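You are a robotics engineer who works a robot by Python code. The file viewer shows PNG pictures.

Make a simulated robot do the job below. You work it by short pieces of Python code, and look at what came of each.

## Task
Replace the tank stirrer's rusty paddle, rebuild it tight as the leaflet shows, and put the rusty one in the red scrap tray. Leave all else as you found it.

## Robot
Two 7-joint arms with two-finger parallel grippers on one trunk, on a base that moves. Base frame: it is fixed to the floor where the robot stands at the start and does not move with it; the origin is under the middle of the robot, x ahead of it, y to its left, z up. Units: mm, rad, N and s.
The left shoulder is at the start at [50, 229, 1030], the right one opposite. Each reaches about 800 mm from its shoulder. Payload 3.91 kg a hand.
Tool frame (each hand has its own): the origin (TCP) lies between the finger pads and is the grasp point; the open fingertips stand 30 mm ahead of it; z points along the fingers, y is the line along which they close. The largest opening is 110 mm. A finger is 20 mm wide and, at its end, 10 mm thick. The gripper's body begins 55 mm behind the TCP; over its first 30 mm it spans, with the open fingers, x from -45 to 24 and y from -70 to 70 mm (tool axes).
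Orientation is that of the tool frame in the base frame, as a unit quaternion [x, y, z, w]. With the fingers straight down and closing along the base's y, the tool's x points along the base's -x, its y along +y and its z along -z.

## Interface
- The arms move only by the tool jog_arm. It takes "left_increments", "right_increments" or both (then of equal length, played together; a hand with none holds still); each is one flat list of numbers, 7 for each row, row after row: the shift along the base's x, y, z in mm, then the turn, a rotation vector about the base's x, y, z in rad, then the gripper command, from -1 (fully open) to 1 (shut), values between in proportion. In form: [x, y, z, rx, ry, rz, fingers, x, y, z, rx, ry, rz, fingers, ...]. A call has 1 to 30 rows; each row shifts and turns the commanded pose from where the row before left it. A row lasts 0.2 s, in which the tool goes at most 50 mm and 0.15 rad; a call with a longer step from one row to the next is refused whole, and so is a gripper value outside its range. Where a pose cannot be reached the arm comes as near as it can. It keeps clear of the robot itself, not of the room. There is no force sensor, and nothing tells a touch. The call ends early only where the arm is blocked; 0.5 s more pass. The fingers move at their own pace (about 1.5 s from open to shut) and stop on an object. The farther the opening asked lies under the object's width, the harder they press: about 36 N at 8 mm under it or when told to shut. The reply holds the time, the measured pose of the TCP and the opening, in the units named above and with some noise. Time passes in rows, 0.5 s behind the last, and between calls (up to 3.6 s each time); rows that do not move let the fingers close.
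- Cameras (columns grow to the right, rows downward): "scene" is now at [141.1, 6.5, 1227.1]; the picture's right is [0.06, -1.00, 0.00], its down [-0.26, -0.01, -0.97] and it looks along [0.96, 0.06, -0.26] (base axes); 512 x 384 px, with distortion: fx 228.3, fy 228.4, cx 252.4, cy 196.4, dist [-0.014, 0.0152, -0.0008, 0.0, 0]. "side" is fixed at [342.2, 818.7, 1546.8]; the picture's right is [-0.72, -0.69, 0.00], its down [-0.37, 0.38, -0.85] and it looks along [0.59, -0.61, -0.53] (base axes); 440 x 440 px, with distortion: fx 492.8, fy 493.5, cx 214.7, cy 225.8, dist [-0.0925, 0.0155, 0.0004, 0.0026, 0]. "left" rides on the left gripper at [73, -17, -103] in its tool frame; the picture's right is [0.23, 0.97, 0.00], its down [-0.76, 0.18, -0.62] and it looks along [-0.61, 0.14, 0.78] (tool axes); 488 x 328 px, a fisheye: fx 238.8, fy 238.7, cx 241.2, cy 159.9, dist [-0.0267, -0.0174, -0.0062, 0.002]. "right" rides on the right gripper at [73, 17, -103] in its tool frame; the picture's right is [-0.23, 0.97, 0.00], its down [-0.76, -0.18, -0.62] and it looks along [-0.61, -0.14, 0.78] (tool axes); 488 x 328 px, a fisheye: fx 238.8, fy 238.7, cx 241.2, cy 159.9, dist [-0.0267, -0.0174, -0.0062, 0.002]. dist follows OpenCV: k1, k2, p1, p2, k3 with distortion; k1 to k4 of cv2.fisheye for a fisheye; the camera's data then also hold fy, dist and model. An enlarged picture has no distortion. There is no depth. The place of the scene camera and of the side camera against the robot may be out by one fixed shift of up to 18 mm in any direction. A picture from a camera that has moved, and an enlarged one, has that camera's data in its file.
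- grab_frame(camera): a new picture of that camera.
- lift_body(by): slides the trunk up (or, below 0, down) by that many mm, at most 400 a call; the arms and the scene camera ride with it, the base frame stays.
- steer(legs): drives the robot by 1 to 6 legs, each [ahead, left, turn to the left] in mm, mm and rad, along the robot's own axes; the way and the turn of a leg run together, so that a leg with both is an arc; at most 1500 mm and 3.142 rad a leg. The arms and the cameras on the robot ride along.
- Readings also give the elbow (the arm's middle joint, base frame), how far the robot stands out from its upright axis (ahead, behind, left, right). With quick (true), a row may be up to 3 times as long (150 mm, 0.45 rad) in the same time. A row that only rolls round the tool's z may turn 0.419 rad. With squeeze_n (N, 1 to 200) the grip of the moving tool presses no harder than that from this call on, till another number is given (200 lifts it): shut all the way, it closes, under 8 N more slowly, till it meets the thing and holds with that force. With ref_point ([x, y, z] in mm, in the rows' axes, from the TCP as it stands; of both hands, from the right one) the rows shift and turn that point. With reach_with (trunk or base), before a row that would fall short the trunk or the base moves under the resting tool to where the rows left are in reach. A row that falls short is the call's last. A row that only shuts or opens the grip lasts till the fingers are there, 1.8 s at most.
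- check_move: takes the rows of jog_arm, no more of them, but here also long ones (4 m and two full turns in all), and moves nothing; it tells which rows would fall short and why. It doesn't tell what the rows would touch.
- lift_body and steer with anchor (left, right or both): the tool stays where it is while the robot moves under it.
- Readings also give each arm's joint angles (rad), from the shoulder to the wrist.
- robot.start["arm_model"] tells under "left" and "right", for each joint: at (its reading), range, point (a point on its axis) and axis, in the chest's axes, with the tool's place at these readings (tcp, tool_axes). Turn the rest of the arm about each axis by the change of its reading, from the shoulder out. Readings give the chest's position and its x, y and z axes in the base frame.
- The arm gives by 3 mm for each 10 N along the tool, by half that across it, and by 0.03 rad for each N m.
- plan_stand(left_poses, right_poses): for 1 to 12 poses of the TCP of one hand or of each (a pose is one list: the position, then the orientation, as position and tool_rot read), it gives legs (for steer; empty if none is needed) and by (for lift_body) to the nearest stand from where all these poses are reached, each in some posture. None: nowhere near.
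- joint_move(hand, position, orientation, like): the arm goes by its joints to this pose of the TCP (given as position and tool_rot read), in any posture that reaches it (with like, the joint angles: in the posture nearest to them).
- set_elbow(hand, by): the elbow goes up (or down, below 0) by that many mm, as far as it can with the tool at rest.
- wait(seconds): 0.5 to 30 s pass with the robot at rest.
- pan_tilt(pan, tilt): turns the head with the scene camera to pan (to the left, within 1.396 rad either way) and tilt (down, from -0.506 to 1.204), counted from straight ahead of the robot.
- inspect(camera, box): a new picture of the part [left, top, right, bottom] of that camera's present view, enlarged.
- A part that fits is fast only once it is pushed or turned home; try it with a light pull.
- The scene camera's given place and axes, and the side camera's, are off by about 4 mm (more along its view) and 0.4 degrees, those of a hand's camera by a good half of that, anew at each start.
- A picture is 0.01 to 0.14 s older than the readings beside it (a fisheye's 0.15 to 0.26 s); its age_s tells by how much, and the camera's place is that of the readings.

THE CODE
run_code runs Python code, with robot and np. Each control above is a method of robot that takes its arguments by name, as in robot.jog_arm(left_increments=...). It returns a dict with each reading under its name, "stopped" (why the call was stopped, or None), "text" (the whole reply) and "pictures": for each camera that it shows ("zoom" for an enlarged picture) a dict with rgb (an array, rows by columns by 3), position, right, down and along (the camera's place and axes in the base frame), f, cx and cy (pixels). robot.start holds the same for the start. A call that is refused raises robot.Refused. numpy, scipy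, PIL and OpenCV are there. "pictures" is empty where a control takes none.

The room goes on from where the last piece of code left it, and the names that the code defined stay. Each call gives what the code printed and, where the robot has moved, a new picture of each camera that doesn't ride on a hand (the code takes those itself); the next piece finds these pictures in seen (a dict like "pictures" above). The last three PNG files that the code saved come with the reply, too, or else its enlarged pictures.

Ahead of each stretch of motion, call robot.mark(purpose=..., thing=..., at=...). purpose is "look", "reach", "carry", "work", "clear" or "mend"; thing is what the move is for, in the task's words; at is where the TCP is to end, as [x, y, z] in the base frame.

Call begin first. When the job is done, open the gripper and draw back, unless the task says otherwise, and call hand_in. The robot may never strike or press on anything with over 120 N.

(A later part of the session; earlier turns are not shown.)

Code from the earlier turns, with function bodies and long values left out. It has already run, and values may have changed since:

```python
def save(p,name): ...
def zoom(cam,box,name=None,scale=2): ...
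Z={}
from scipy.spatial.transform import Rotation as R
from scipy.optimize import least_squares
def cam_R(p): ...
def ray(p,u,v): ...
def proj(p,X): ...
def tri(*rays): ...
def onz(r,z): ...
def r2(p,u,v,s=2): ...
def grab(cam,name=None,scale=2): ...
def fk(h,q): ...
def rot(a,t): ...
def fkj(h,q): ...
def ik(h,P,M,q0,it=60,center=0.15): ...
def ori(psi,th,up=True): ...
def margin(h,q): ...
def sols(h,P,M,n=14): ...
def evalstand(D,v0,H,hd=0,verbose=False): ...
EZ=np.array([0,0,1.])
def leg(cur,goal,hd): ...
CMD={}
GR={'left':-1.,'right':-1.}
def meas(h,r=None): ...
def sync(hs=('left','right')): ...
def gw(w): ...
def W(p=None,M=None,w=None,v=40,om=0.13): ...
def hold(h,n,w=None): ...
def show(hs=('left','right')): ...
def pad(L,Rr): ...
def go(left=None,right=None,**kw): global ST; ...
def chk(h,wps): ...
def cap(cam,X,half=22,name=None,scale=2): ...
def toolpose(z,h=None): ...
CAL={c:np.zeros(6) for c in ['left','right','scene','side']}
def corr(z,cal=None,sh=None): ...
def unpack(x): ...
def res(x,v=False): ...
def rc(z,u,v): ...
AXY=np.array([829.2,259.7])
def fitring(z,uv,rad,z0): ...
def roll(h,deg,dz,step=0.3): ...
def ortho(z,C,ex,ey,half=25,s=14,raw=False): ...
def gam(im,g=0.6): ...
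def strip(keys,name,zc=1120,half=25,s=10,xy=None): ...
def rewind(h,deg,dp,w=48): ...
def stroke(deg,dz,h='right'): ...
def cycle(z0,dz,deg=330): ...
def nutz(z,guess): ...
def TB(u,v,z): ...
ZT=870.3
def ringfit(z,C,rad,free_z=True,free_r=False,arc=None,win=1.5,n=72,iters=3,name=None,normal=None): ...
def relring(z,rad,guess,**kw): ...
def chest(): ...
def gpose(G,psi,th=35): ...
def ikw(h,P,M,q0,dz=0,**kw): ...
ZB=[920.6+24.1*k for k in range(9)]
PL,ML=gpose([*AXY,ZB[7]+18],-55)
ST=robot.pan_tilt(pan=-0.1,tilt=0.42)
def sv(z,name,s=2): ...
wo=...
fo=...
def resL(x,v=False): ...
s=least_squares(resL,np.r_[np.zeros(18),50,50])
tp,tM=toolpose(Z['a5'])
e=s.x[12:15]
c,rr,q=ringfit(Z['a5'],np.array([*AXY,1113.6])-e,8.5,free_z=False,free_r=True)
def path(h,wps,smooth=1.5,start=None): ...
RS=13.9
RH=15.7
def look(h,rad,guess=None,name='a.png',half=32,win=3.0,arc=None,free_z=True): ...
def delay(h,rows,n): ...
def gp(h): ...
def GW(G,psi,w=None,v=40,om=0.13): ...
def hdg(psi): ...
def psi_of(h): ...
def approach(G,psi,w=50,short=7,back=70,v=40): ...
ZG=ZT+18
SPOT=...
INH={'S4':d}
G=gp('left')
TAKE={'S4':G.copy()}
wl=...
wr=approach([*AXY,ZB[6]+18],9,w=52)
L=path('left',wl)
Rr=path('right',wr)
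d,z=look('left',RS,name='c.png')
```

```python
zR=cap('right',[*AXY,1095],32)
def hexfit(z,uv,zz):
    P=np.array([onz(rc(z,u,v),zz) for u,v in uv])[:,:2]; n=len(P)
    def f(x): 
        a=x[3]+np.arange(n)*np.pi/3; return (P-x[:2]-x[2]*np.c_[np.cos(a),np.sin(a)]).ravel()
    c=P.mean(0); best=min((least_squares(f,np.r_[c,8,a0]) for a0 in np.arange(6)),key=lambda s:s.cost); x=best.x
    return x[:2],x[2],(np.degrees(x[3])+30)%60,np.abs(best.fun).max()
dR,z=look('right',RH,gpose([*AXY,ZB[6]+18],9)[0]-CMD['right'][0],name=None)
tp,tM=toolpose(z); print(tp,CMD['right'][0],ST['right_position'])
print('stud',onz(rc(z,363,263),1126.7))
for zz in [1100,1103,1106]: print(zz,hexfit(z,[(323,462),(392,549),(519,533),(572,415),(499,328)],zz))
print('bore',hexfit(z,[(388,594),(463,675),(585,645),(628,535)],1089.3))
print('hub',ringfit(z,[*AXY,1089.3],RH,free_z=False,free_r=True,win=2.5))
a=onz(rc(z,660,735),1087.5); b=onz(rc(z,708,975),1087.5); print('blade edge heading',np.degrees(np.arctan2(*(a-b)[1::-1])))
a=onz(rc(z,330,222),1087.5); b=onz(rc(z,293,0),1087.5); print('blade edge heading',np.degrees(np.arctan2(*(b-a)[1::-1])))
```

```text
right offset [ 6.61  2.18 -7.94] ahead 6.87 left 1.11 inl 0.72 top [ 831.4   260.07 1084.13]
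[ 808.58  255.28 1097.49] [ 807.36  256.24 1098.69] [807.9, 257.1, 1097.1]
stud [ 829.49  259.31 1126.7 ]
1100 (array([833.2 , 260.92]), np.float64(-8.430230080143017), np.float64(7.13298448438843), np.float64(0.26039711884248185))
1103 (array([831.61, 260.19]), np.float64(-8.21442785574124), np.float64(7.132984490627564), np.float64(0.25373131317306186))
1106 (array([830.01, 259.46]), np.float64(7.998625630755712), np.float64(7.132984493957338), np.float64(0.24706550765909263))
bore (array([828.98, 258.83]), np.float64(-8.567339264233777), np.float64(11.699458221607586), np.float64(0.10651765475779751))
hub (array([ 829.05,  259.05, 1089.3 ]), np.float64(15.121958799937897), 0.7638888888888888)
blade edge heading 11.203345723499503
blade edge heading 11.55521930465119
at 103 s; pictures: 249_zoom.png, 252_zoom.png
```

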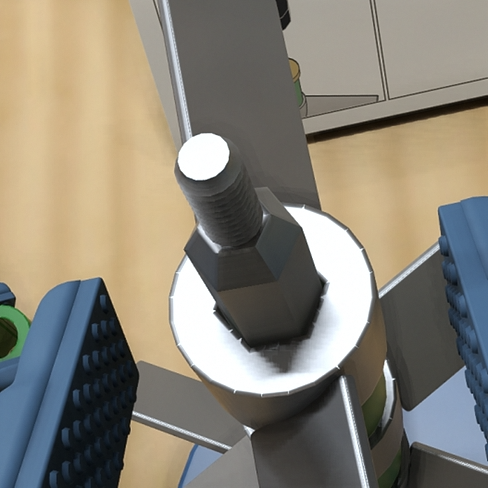

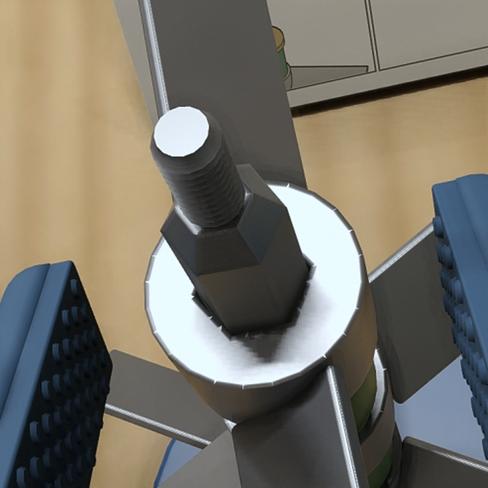

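```python
RH=15.15
def look(h,rad,top,name='a.png',half=32,win=3.0,arc=None,held=False):
    """top: expected top centre (world), or for a held part its offset from nominal; returns offset from the grip point"""
    tp,tM=toolpose(grab(h),h); C=tp+20*tM[:,2]+[0,0,6]+np.array(top,float) if held else np.array(top,float)
    z=cap(h,C,half); tp,tM=toolpose(z)
    c,rr,q=ringfit(z,C,rad,win=win,iters=2,arc=arc,free_z=False)
    c,rr,q=ringfit(z,c,rad,win=1.0,iters=2,name=name,arc=arc,free_z=False,free_r=True)
    d=c-tp-[0,0,6]-20*tM[:,2]; hd=np.r_[tM[:2,2],0]; hd/=np.linalg.norm(hd)
    print(h,'offset',d,'ahead %.2f left %.2f'%(d@hd,d@np.cross(EZ,hd)),'r %.2f inl %.2f'%(rr,q),'top',c,'tool-cmd',tp-CMD[h][0]); return d,z
dR,z=look('right',RH,[*AXY,ZB[7]],name=None)
d,z=look('left',RS,[0,0,0],held=True,name=None)
L=np.vstack([path('left',[W(CMD['left'][0]+[0,0,-6.0],v=4)]),hold('left',1)])
go(left=L,right=path('right',[W(CMD['right'][0]+dR,ori(11,35),v=6)])); show()
PUT={'S4':CMD['left']}
d,z=look('left',RS,[0,0,0],held=True,name=None)
go(left=hold('left',1,46))
d,z=look('left',RS,SPOT['S4']+[0,0,ZT+24],name='c.png')
dR,z=look('right',RH,[*AXY,ZB[7]])
Z['c2']=cap('side',[*AXY,1080],40,'b.png')
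```

```text
right offset [ 4.32  1.23 -2.77] ahead 4.46 left 0.52 r 15.14 inl 0.83 top [ 829.11  259.11 1089.3 ] tool-cmd [ 1.22 -0.96 -1.19]
left offset [ 0.58 -0.57 -0.  ] ahead 0.80 left 0.15 r 13.54 inl 0.71 top [902.2  405.68 900.25] tool-cmd [-0.7   1.51  2.07]
left p [892.2 417.8 902.3] err [-0.65 -0.2   4.53] roterr [-0.12 -0.2   0.36] w 25.0 q [ 1.38  0.5  -1.41  0.94 -1.03  0.81 -0.94] elb [ 512.  620. 1028.]
right p [ 811.4  256.3 1094.5] err [-0.27 -1.17 -1.41] roterr [ 0.15 -0.18 -0.32] w 51.6 q [ 1.92  0.39 -1.61  1.67 -2.15  1.3   1.31] elb [ 585.  -63. 1178.]
t 104.3 chest [225.9, 228.2, 1078.3] stopped None
left offset [ 0.55 -0.56 -0.  ] ahead 0.78 left 0.13 r 13.58 inl 0.72 top [903.17 405.34 896.84] tool-cmd [0.21 1.22 4.52]
left offset [ 1.11 -1.65  1.12] ahead 1.99 left -0.06 r 14.26 inl 0.97 top [904.2  405.03 894.3 ] tool-cmd [0.7  2.01 0.88]
right offset [ 1.93  0.14 -0.44] ahead 1.92 left -0.23 r 15.35 inl 0.86 top [ 829.92  259.87 1089.3 ] tool-cmd [ 0.21 -0.91 -0.75]
at 105 s; pictures: scene, side, c.png, a.png, b.png
```

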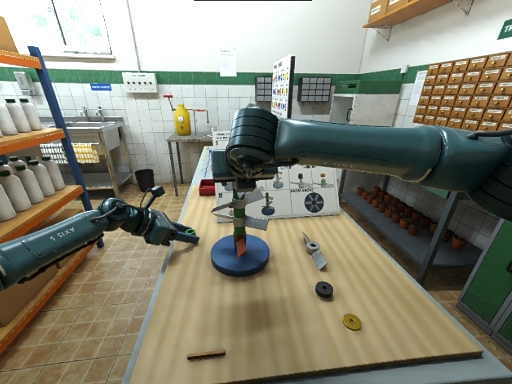

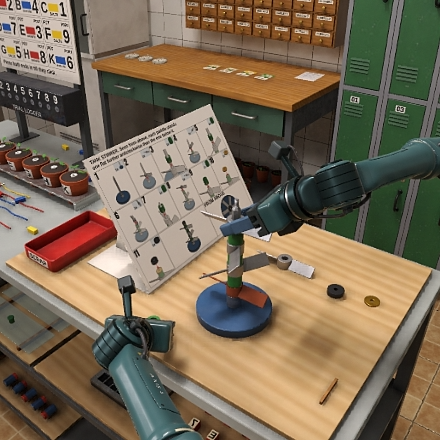

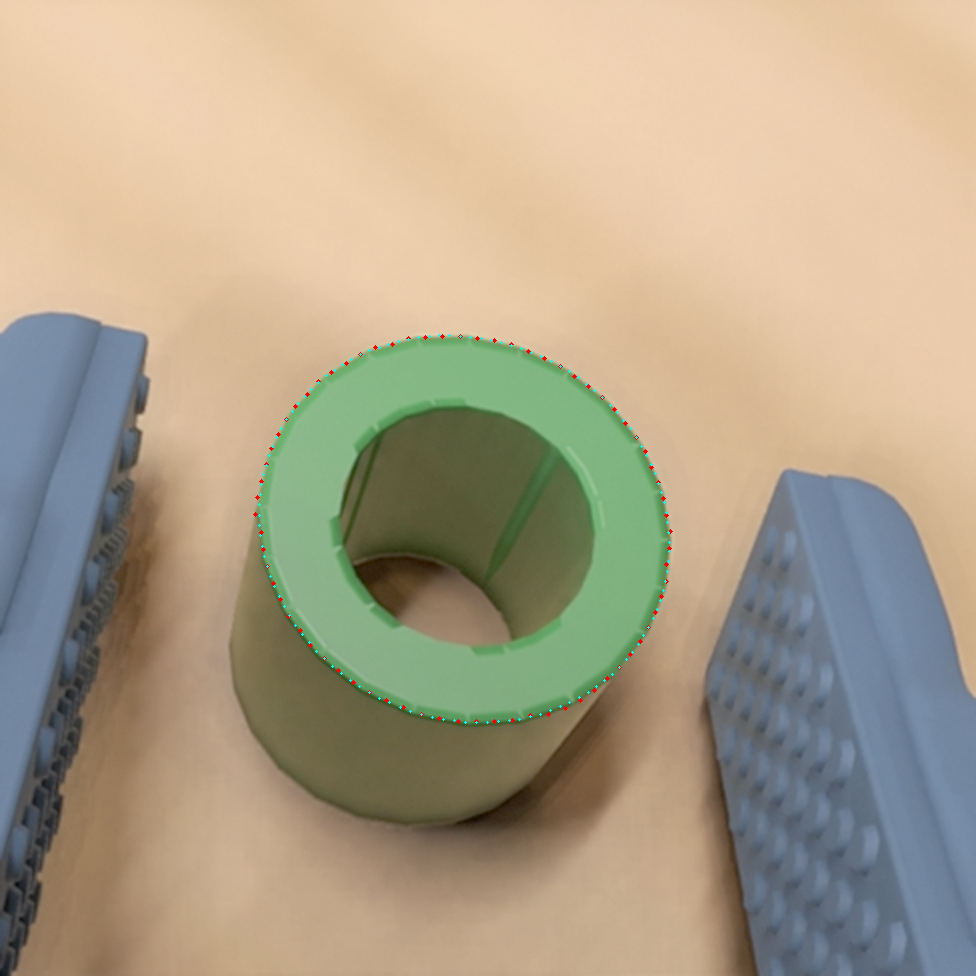

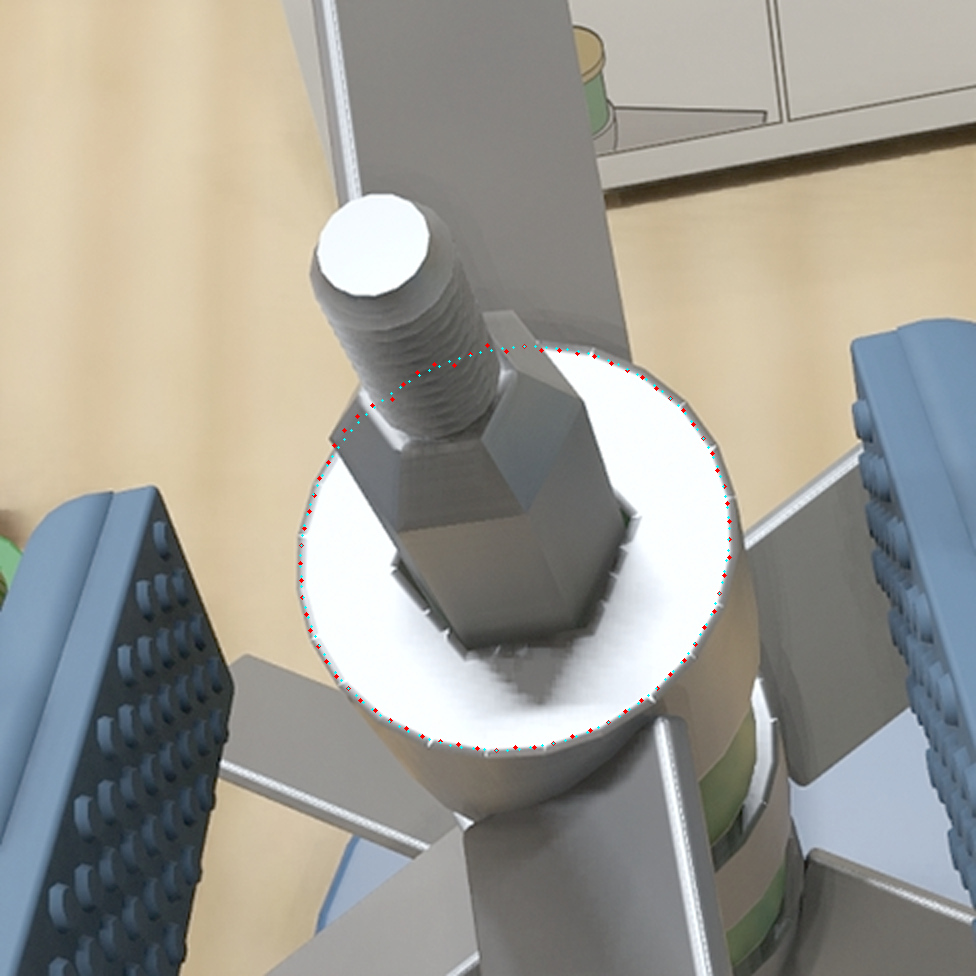

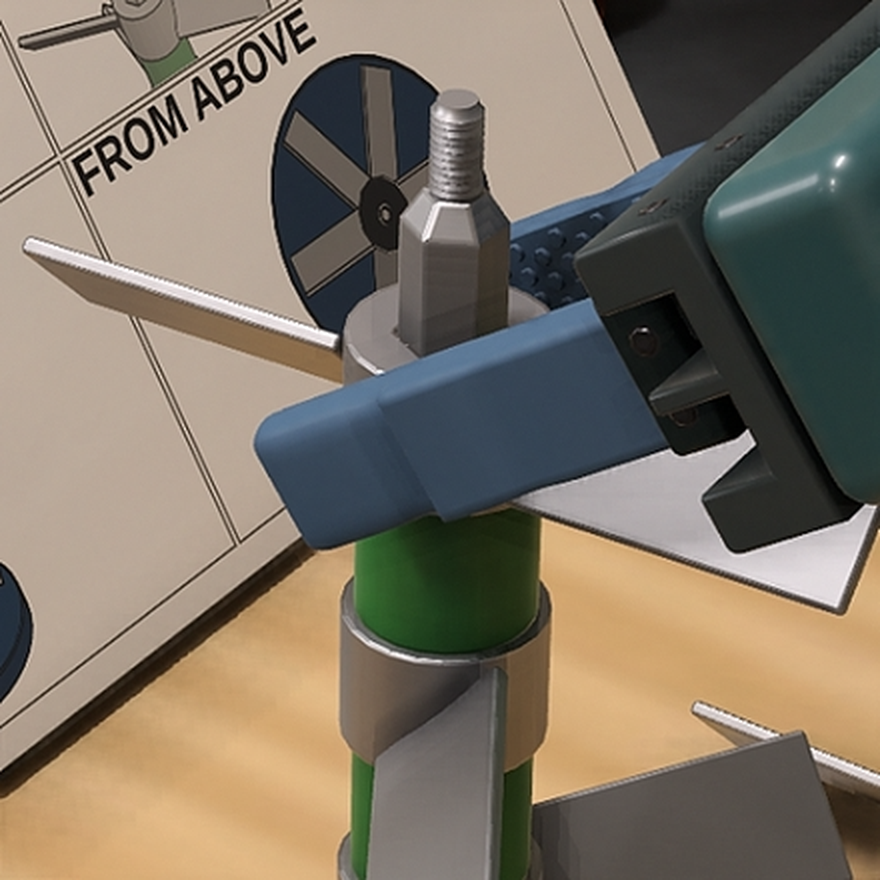

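```python
def mk(purpose,thing,G,psi): robot.mark(purpose=purpose,thing=thing,at=[float(x) for x in gpose(G,psi)[0]])
def retreat(h,up=45,back=30):
    G=gp(h); psi=psi_of(h); return [GW(G-back*hdg(psi)*0.4+[0,0,up*0.6],psi,None,18),GW(G-back*hdg(psi)+[0,0,up+15],psi,None,30)]
mk('carry','top paddle',SPOT['P4']+[0,0,ZG],47)
go(right=hold('right',1,0),squeeze_n=28); print(ST['right_width'])
d,z=look('right',RH,[1,0,0],held=True,name=None); INH['P4']=d
G=gp('right'); TAKE['P4']=G.copy()
wr=[GW(G+[0,0,10],8,v=8),GW([*G[:2],1150],8,v=18),GW([*G[:2],1170],8,v=22),GW(TB(5,-120,1160),22,v=40),GW(SPOT['P4']+[0,0,1020],47,v=45),GW(SPOT['P4']+[0,0,ZG+30],47,v=42),GW(SPOT['P4']+[0,0,ZG+5],47,v=14)]
wl=retreat('left')+[GW(TB(10,165,1070),-55,v=40)]+approach([*AXY,ZB[5]+18],-54,w=48,short=5)
chk('left',wl); chk('right',wr)
L=path('left',wl); Rr=path('right',wr); print(len(L),len(Rr))
go(right=Rr,left=delay('left',L,len(Rr)-len(L))); show()
d,z=look('right',RH,[1,0,0],held=True,name='c.png')
dL,z=look('left',RS,[*AXY,ZB[6]])
Z['c3']=cap('scene',SPOT['P4']+[0,0,885],60,'b.png')
```

```text
33.1
right offset [ 1.47  0.5  -0.  ] ahead 1.54 left 0.21 r 15.33 inl 0.69 top [ 830.35  259.86 1087.42] tool-cmd [ 1.09 -1.22 -3.07]
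every row is in reach
every row is in reach
15 20
left p [ 817.5  275.6 1073.4] err [ 0.34 -0.67 -0.04] roterr [-0.03 -0.36 -0.09] w 48.0 q [ 1.78  0.46 -1.56  1.41 -1.29  0.75 -0.13] elb [ 514.  611. 1139.]
right p [884.2 -47.5 901.1] err [ 0.18 -1.03 -3.67] roterr [ 0.17  0.05 -0.15] w 33.1 q [ 1.27  1.07 -1.33  1.3  -1.07  0.7  -0.8 ] elb [ 489. -236. 1034.]
t 110.9 chest [226.1, 227.4, 1077.7] stopped None
right offset [0.96 1.03 0.  ] ahead 1.41 left 0.01 r 15.18 inl 0.93 top [895.47 -35.27 896.61] tool-cmd [-0.73 -1.78 -2.7 ]
left offset [ 2.12 -2.44 -3.83] ahead 3.22 left 0.27 r 13.91 inl 0.75 top [ 830.65  261.6  1065.2 ] tool-cmd [1.69 0.99 1.07]
at 111 s; pictures: scene, side, c.png, a.png, b.png
```

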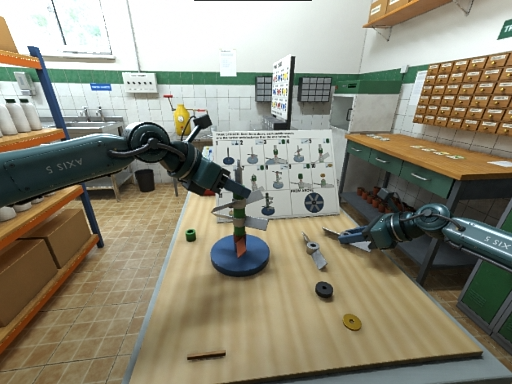

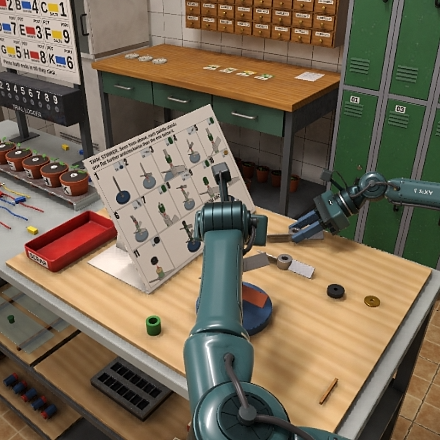

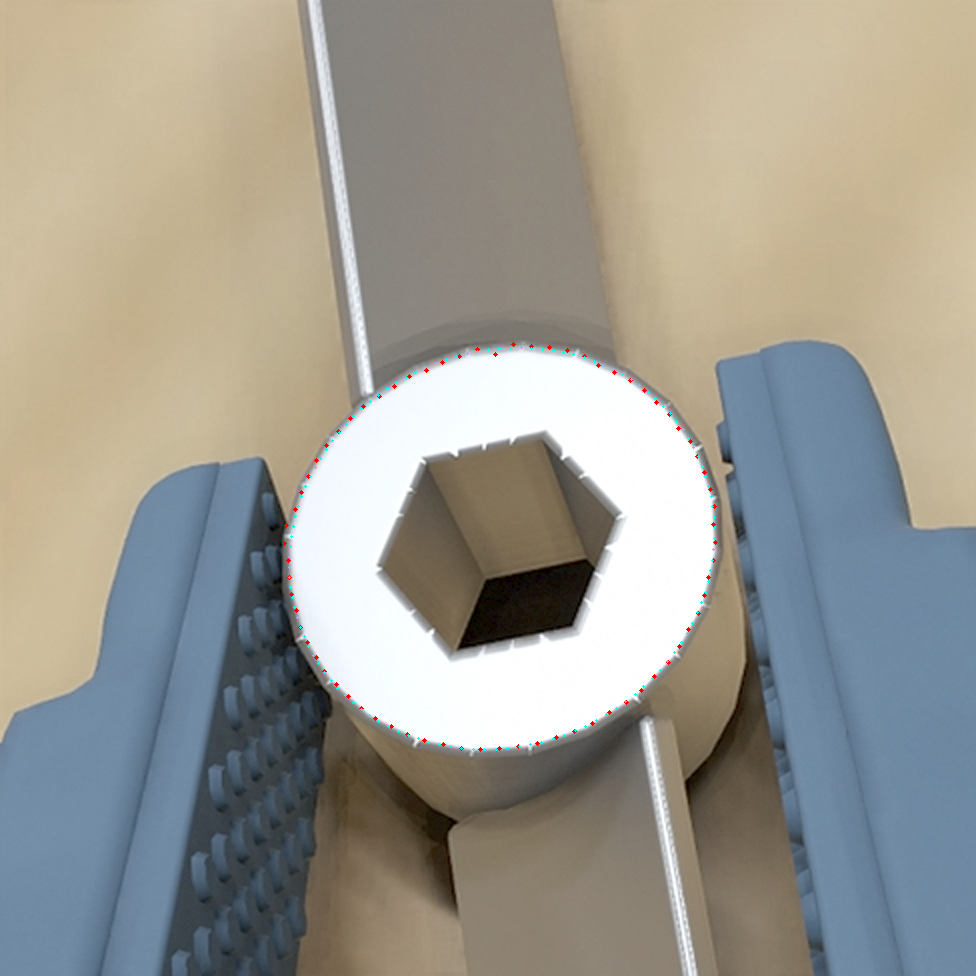

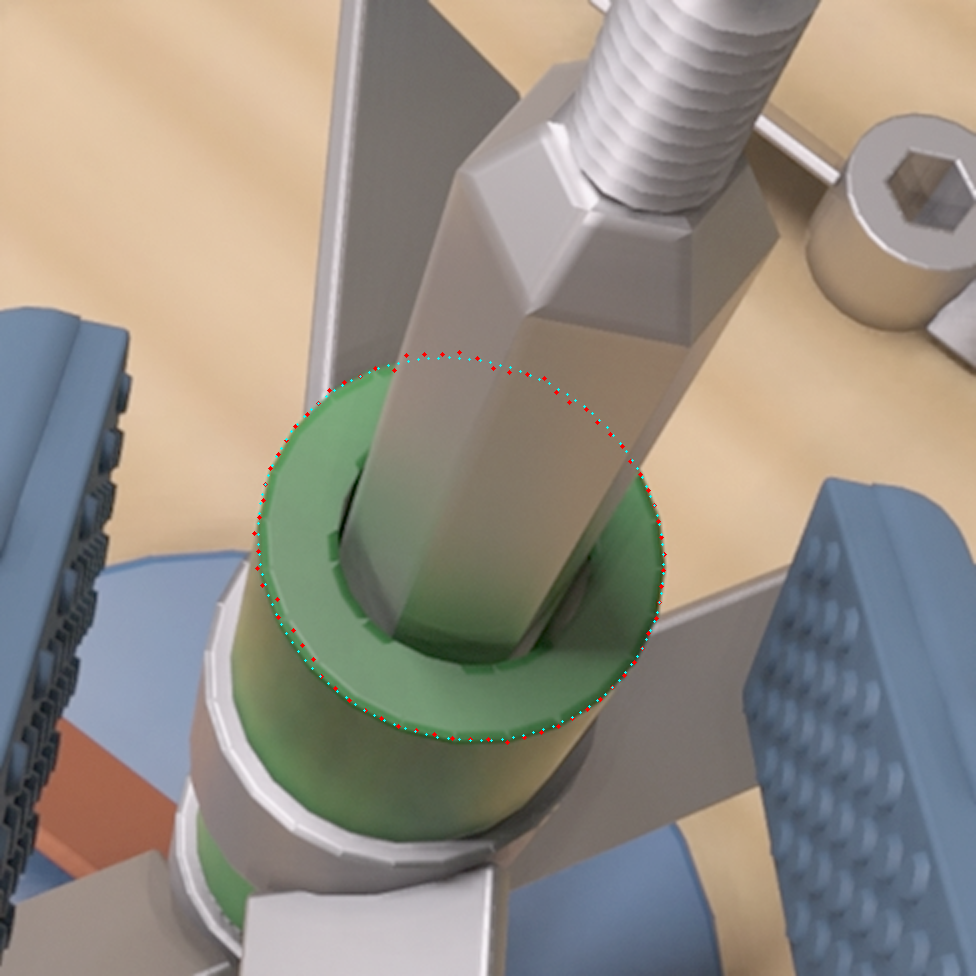

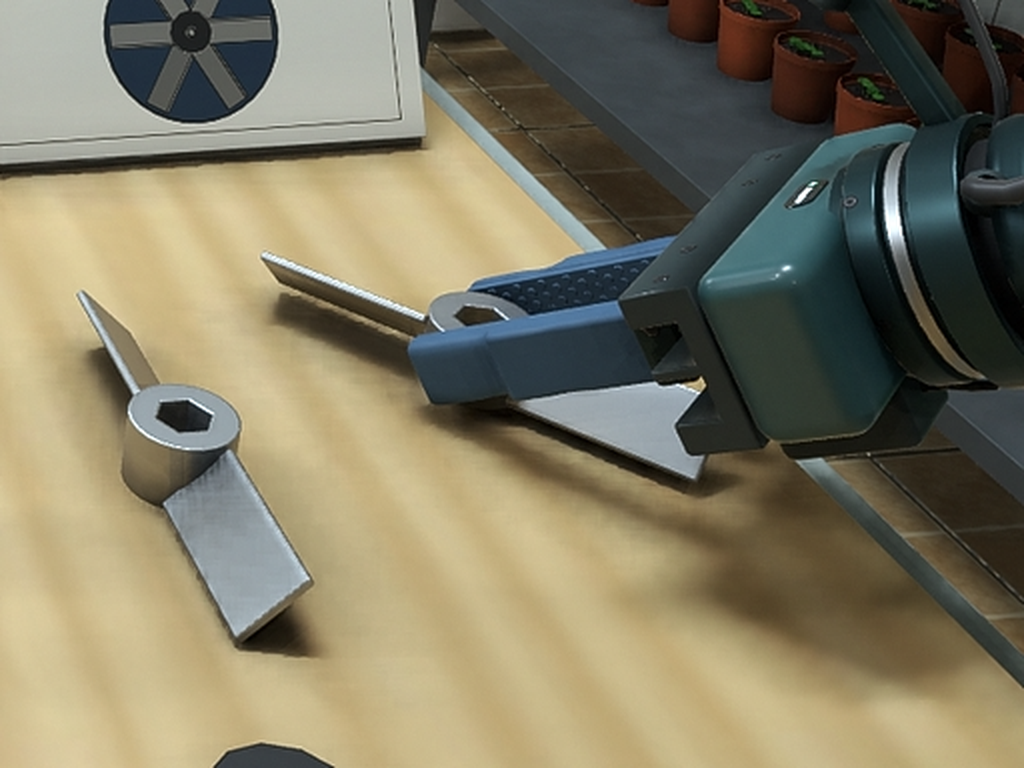

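```python
Rr=np.vstack([path('right',[W(CMD['right'][0]+[0,0,-2.8],v=3)]),hold('right',1)])
go(right=Rr,left=path('left',[W(CMD['left'][0]+dL,v=5)])); show()
PUT['P4']=CMD['right']
dL,z=look('left',RS,[*AXY,ZB[6]])
mk('carry','second spacer',SPOT['S3']+[0,0,ZG],-55)
assert abs(dL[:2]).max()<2.2
go(left=hold('left',1,0),right=hold('right',1,50),squeeze_n=25); print(ST['left_width'],ST['right_width'])
d,z=look('right',RH,SPOT['P4']+[0,0,ZT+24],name='c.png')
d,z=look('left',RS,[0,0,0],held=True,name=None); INH['S3']=d
G=gp('left'); TAKE['S3']=G.copy()
def carry_off(h,spot,psi2,mid,psi1=None,over=3):
    G=gp(h); psi=psi_of(h); psi1=psi if psi1 is None else psi1
    return [GW(G+[0,0,10],psi1,v=8),GW([*G[:2],1150],psi1,v=22),GW([*G[:2],1172],psi1,v=24),GW(mid,(2*psi1+psi2)/3,v=36),GW(spot+[0,0,1050],psi2,v=45),GW(spot+[0,0,ZG+30],psi2,v=42),GW(spot+[0,0,ZG+8],psi2,v=16),GW(spot+[0,0,ZG+over],psi2,v=6)]
wl=carry_off('left',SPOT['S3'],-55,TB(5,75,1165),over=0.5)
wr=retreat('right',55)+[GW(TB(-50,-190,1010),62,v=30)]
chk('left',wl); chk('right',wr)
go(left=path('left',wl),right=path('right',wr)); show()
d,z=look('left',RS,[0,0,0],held=True,name='b.png')
```

```text
left p [ 820.   273.6 1070.5] err [ 0.72 -0.23  0.89] roterr [-0.03 -0.36 -0.09] w 48.0 q [ 1.77  0.45 -1.56  1.4  -1.3   0.75 -0.14] elb [ 518.  610. 1137.]
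right p [884.  -46.7 899.7] err [-0.02 -0.23 -2.27] roterr [ 0.13  0.03 -0.29] w 33.1 q [ 1.26  1.07 -1.33  1.3  -1.07  0.7  -0.81] elb [ 490. -235. 1032.]
t 111.8 chest [226.0, 227.4, 1077.7] stopped None
left offset [-0.75 -0.95  1.03] ahead 0.32 left -1.16 r 13.72 inl 0.75 top [ 830.28  261.49 1065.2 ] tool-cmd [2.05 1.81 0.04]
25.3 50.2
right offset [ 0.95  1.26 -0.58] ahead 1.56 left 0.16 r 15.22 inl 0.94 top [897.03 -34.92 894.3 ] tool-cmd [ 0.93 -1.76 -1.65]
left offset [-0.22  0.12  0.  ] ahead -0.23 left -0.11 r 13.96 inl 0.57 top [ 830.74  260.94 1065.13] tool-cmd [1.96 0.16 1.02]
every row is in reach
every row is in reach
left p [818.9 407.8 900.5] err [ 0.5  -1.14  0.23] roterr [-0.05 -0.07  0.38] w 25.3 q [ 1.38  0.74 -1.49  1.42 -1.18  0.65 -0.66] elb [ 468.  678. 1033.]
right p [ 795.5   50.6 1018.5] err [ 0.69  0.01 -2.97] roterr [ 0.05  0.05 -0.11] w 50.2 q [ 1.5   1.14 -1.32  1.69 -1.13  0.9  -0.55] elb [ 476. -251. 1071.]
t 117.2 chest [225.4, 228.3, 1077.4] stopped None
left offset [-0.17  0.14  0.  ] ahead -0.22 left -0.06 r 13.94 inl 0.74 top [829.37 397.33 897.03] tool-cmd [1.6  1.55 2.24]
at 117 s; pictures: scene, side, a.png, c.png, b.png
```

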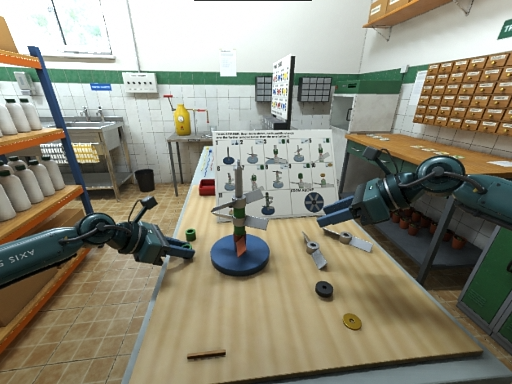

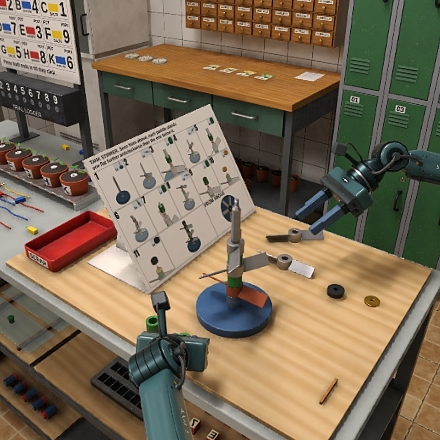

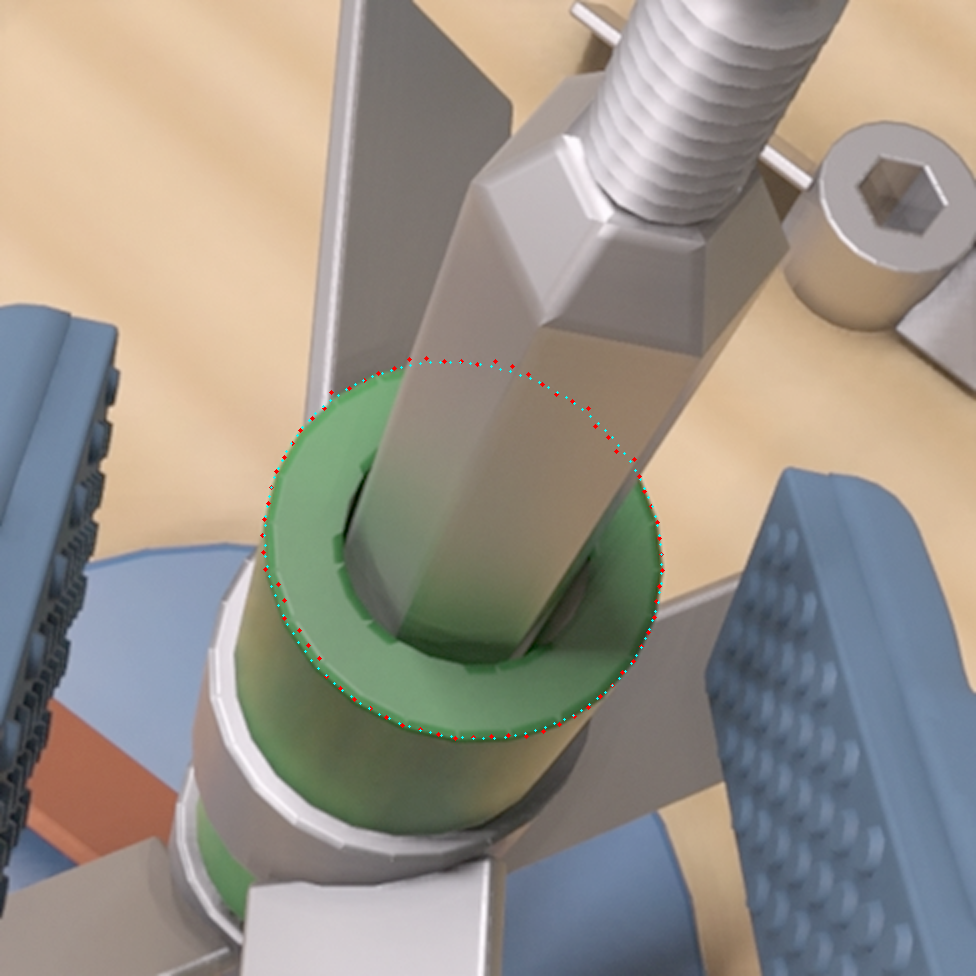

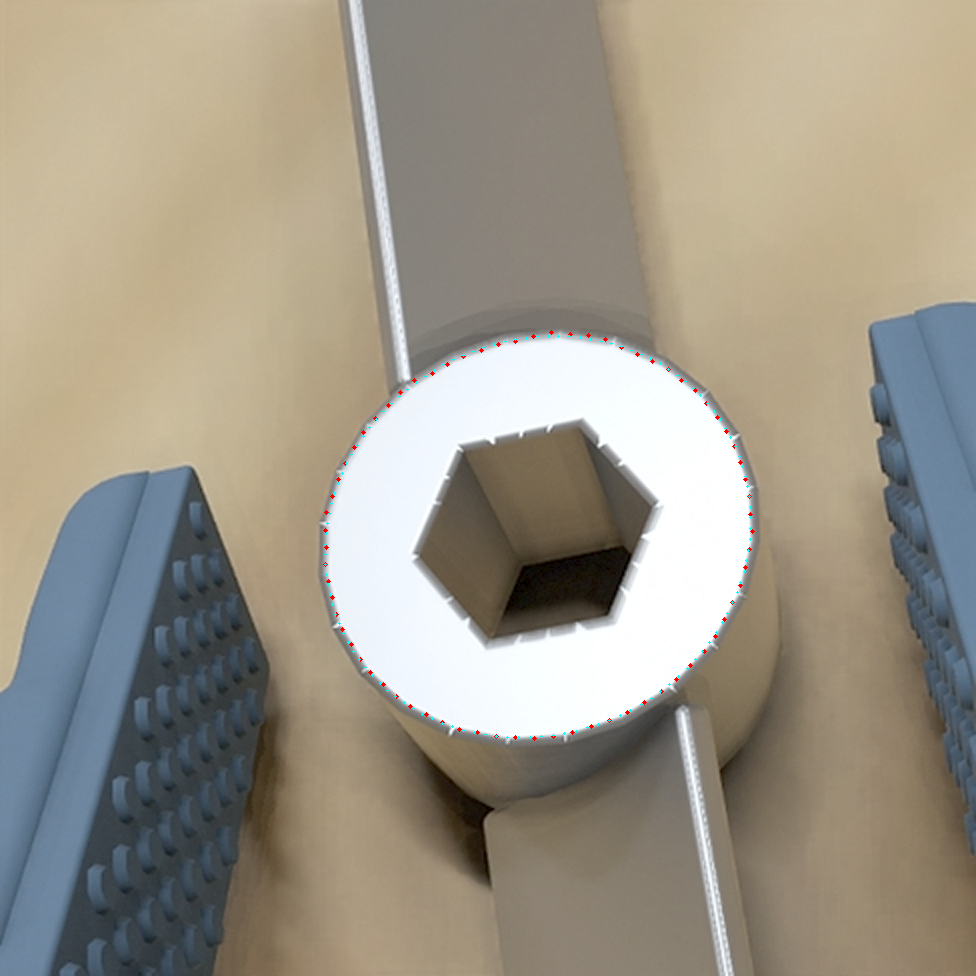

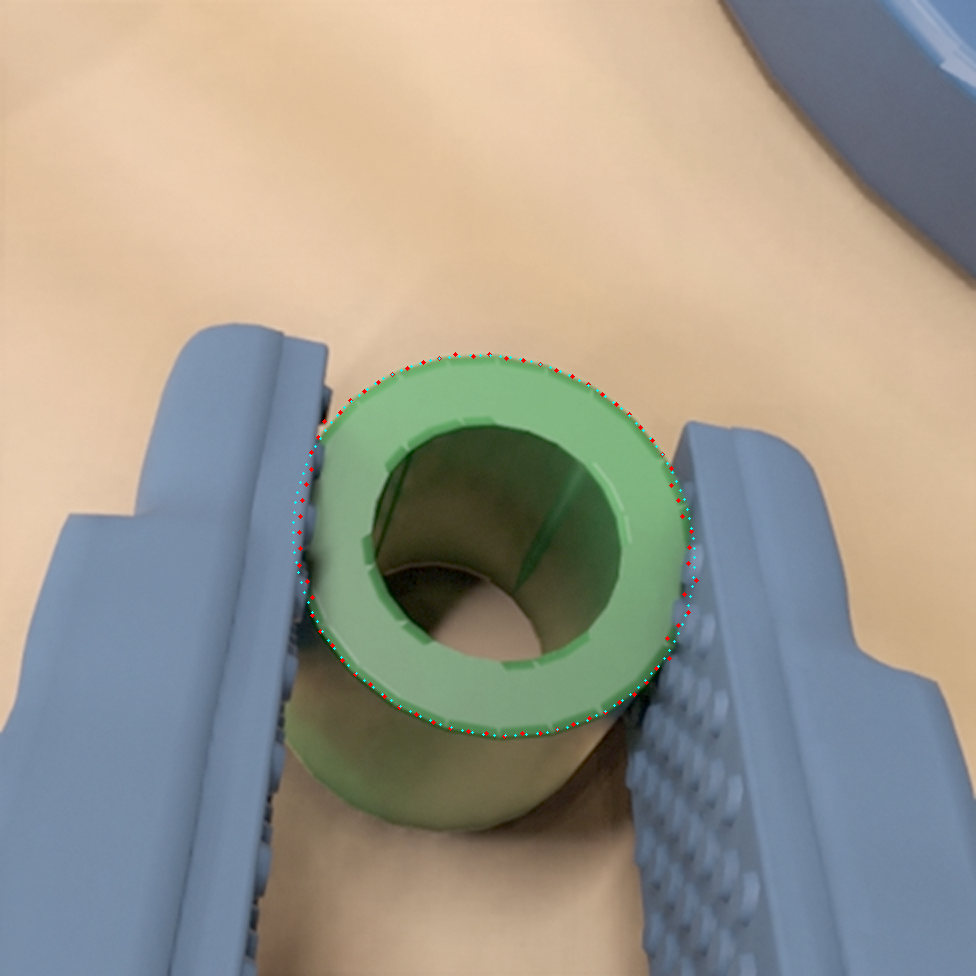

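```python
PUT['S3']=CMD['left']
mk('clear','second spacer',SPOT['S3']+[0,0,ZG+60],-55)
go(left=hold('left',1,48))
d,z=look('left',RS,SPOT['S3']+[0,0,ZT+25.5],name=None)
mk('reach','third paddle',[*AXY,ZB[4]+18],-53.5)
wl=retreat('left')+[GW(TB(-25,150,1060),-53.5,v=40)]+approach([*AXY,ZB[4]+18],-53.5,w=52,short=4)
go(left=path('left',wl)); show(['left'])
dL,z=look('left',RH,[*AXY,ZB[5]])
```

```text
left offset [ 0.46 -0.31  0.41] ahead 0.52 left 0.20 r 14.08 inl 0.93 top [830.49 397.45 895.8 ] tool-cmd [2.16 2.18 0.61]
left p [ 817.4  273.2 1050.1] err [-0.11 -2.3   1.33] roterr [ 0.1  -0.07  0.26] w 52.2 q [ 1.74  0.47 -1.56  1.44 -1.36  0.72 -0.08] elb [ 517.  612. 1125.]
t 121.3 chest [225.8, 228.3, 1077.3] stopped None
left offset [ 1.5  -1.04 -3.  ] ahead 1.74 left 0.57 r 14.89 inl 0.79 top [ 829.98  260.28 1041.1 ] tool-cmd [ 1.11 -1.13  0.84]
at 121 s; pictures: scene, side, a.png
```

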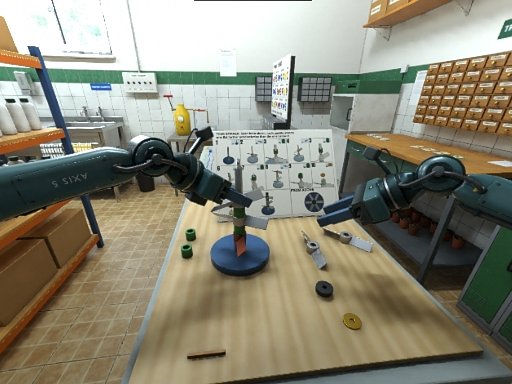

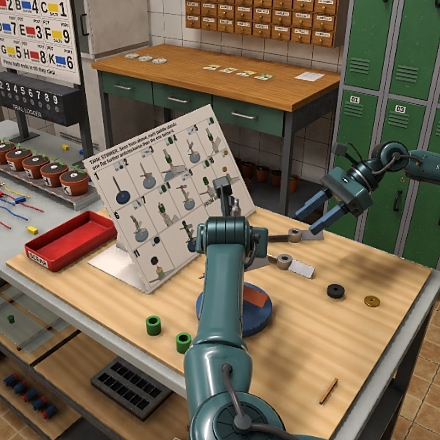

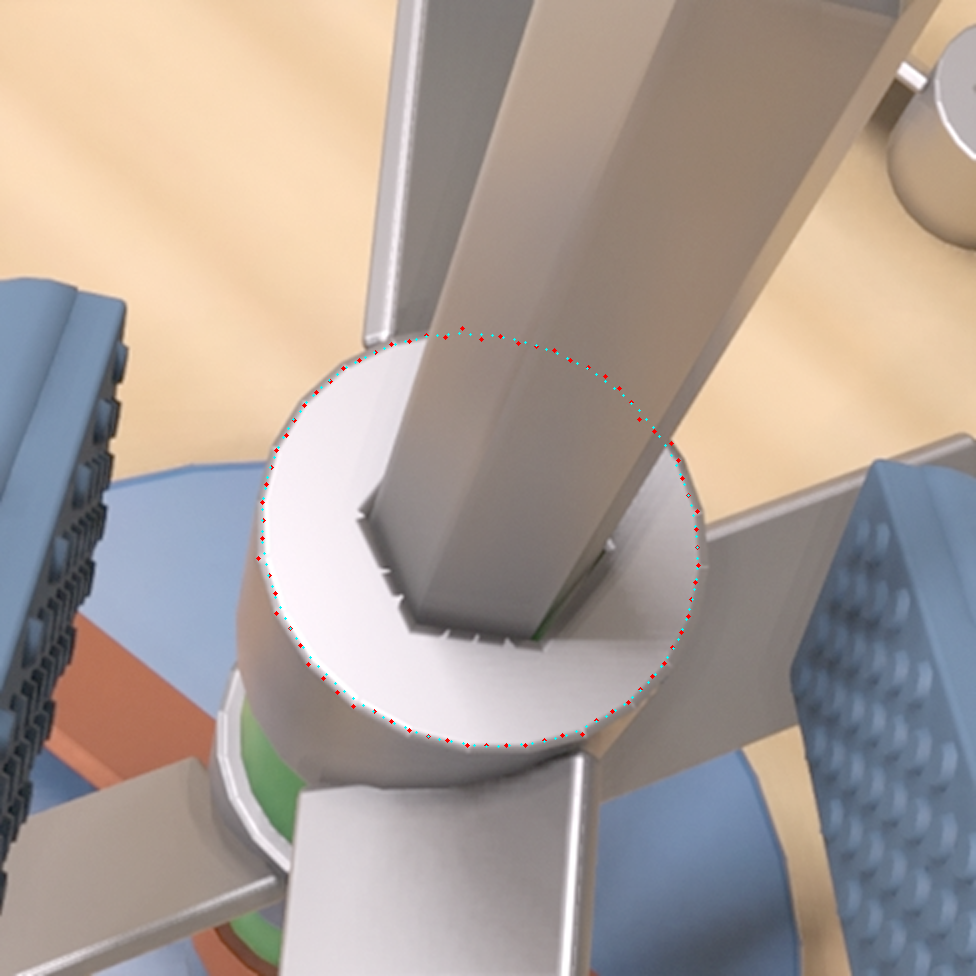

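```python
def take(h,d,rad,top,key,sq=27):
    go(**{h:np.vstack([path(h,[W(CMD[h][0]+d,v=5)]),hold(h,1)])})
    d2,z=look(h,rad,top,name='a.png')
    assert np.abs(d2[:2]).max()<2.6, 'off centre'
    go(**{h:hold(h,1,0)},squeeze_n=sq); print('width',ST[h+'_width'])
    d3,z=look(h,rad,[0,0,0],held=True,name=None); INH[key]=d3; TAKE[key]=gp(h); return z
take('left',dL,RH,[*AXY,ZB[5]],'P3')
mk('carry','third paddle',SPOT['P3']+[0,0,ZG],-55)
wl=carry_off('left',SPOT['P3'],-55,TB(-65,60,1168),over=0.5)
chk('left',wl)
go(left=path('left',wl)); show(['left'])
d,z=look('left',RH,[0,0,0],held=True,name='b.png')
Z['c4']=cap('scene',SPOT['P3']+[0,0,885],60,'c.png')
```

```text
left offset [ 0.16 -0.27 -0.85] ahead 0.31 left -0.03 r 14.96 inl 0.71 top [ 831.4  262.3 1041.1] tool-cmd [2.36 1.14 1.7 ]
width 33.1
left offset [ 0.04  0.24 -0.  ] ahead -0.17 left 0.18 r 15.29 inl 0.54 top [ 830.99  263.01 1042.08] tool-cmd [2.08 1.35 1.83]
every row is in reach
left p [671.5 337.3 918.3] err [ 0.93 -3.3  18.03] roterr [-1.39 -2.32 -0.18] w 0.0 q [ 1.53  0.94 -1.73  2.12 -1.96  0.43  0.28] elb [ 423.  720. 1068.]
t 127.6 chest [224.3, 228.0, 1079.7] stopped None
left offset [ 0.26  2.51 -0.  ] ahead -1.88 left 1.68 r 15.25 inl 0.43 top [681.58 328.6  914.85] tool-cmd [ 0.88 -0.82 19.32]
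at 128 s; pictures: scene, side, a.png, b.png, c.png
```

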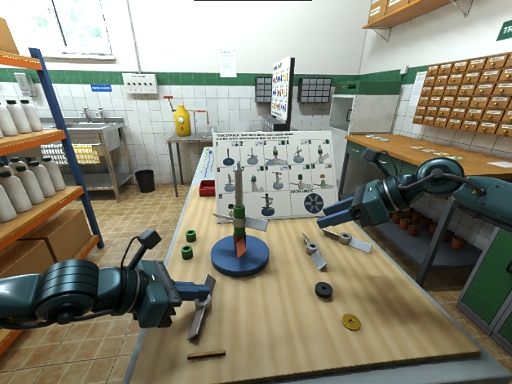

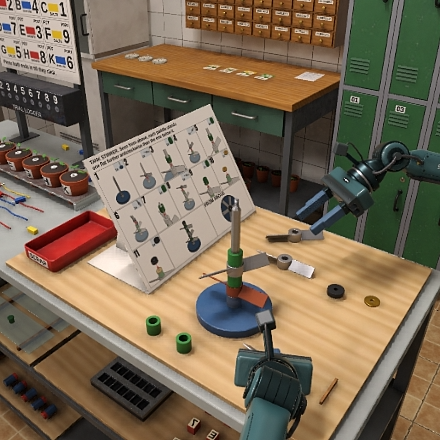

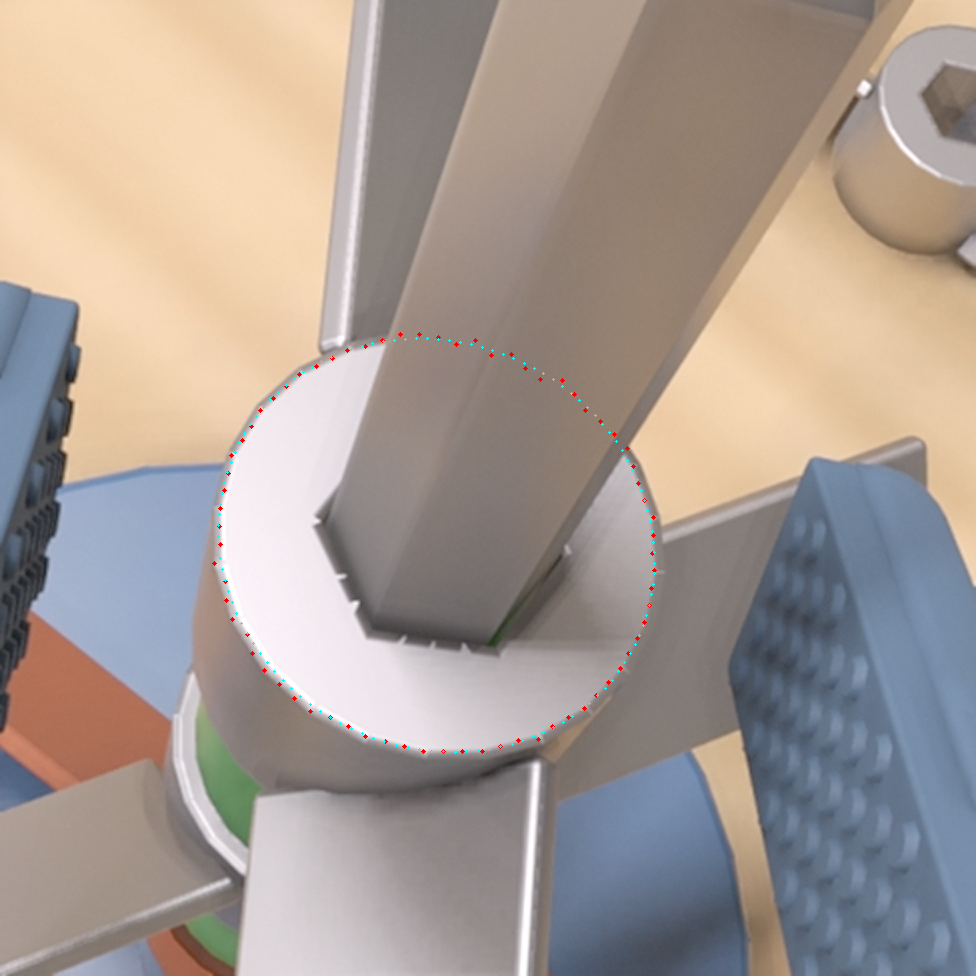

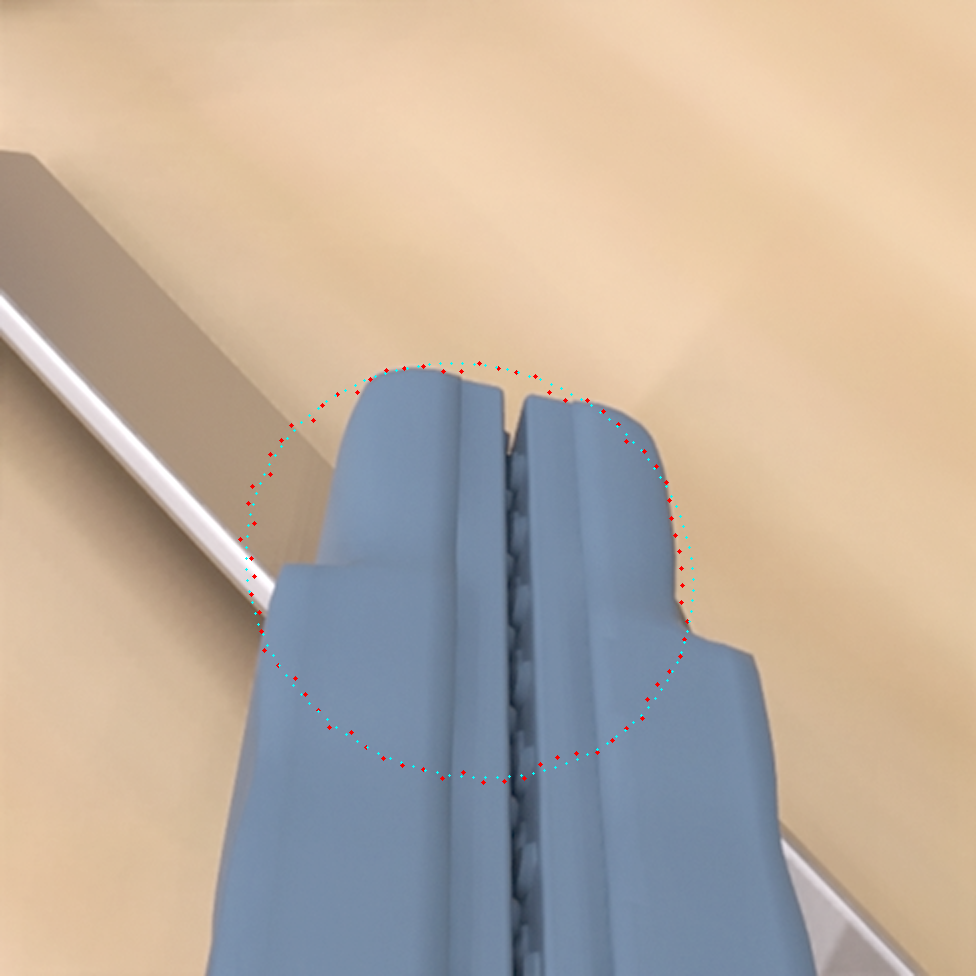

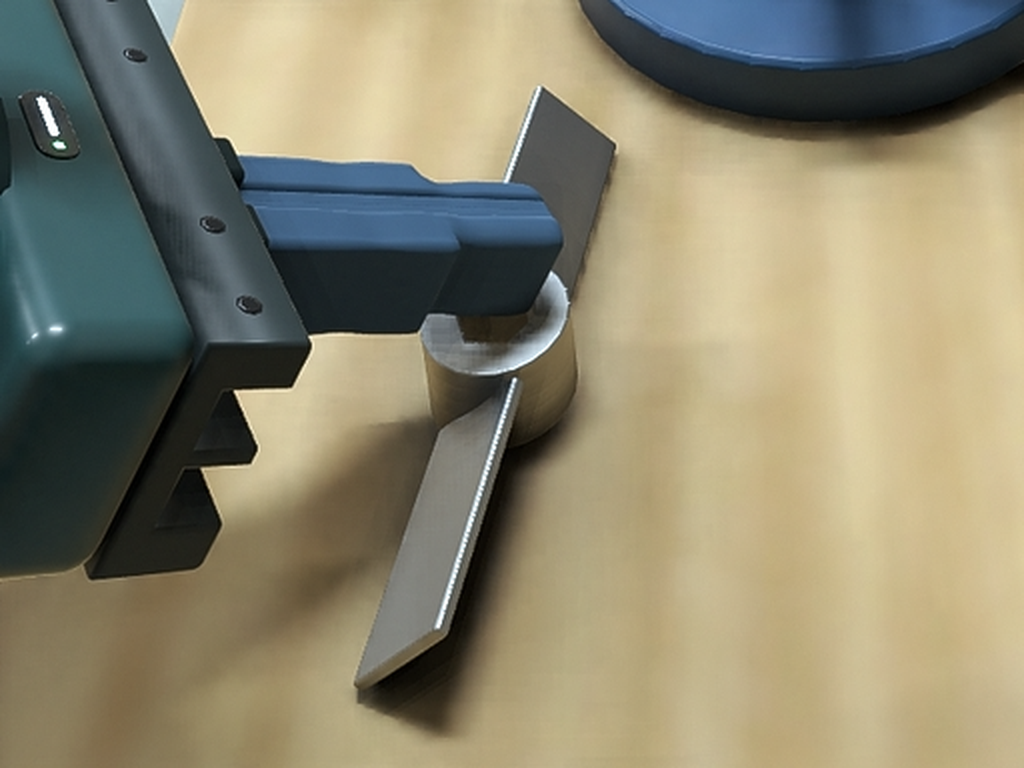

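```python
G=gp('left'); mk('mend','third paddle (dropped)',G+[0,0,70],-55)
go(left=path('left',[GW(G+[0,0,30],-55,v=22),GW(G+[-5,10,75],-55,48,v=25)])); show(['left'])
Z['c5']=cap('left',SPOT['P3']+[0,0,890],80,'a.png'); Z['c6']=cap('scene',SPOT['P3']+[0,0,885],80,'b.png')
Z['c7']=cap('side',[*AXY,940],80,'c.png')
```

```text
left p [664.6 349.4 976.3] err [-0.97 -1.2   1.03] roterr [ 0.39 -0.24  0.18] w 47.8 q [ 1.72  0.98 -1.7   2.15 -1.67  0.57  0.18] elb [ 410.  728. 1100.]
t 129.0 chest [225.9, 227.3, 1075.0] stopped None
at 129 s; pictures: scene, side, a.png, b.png, c.png
```

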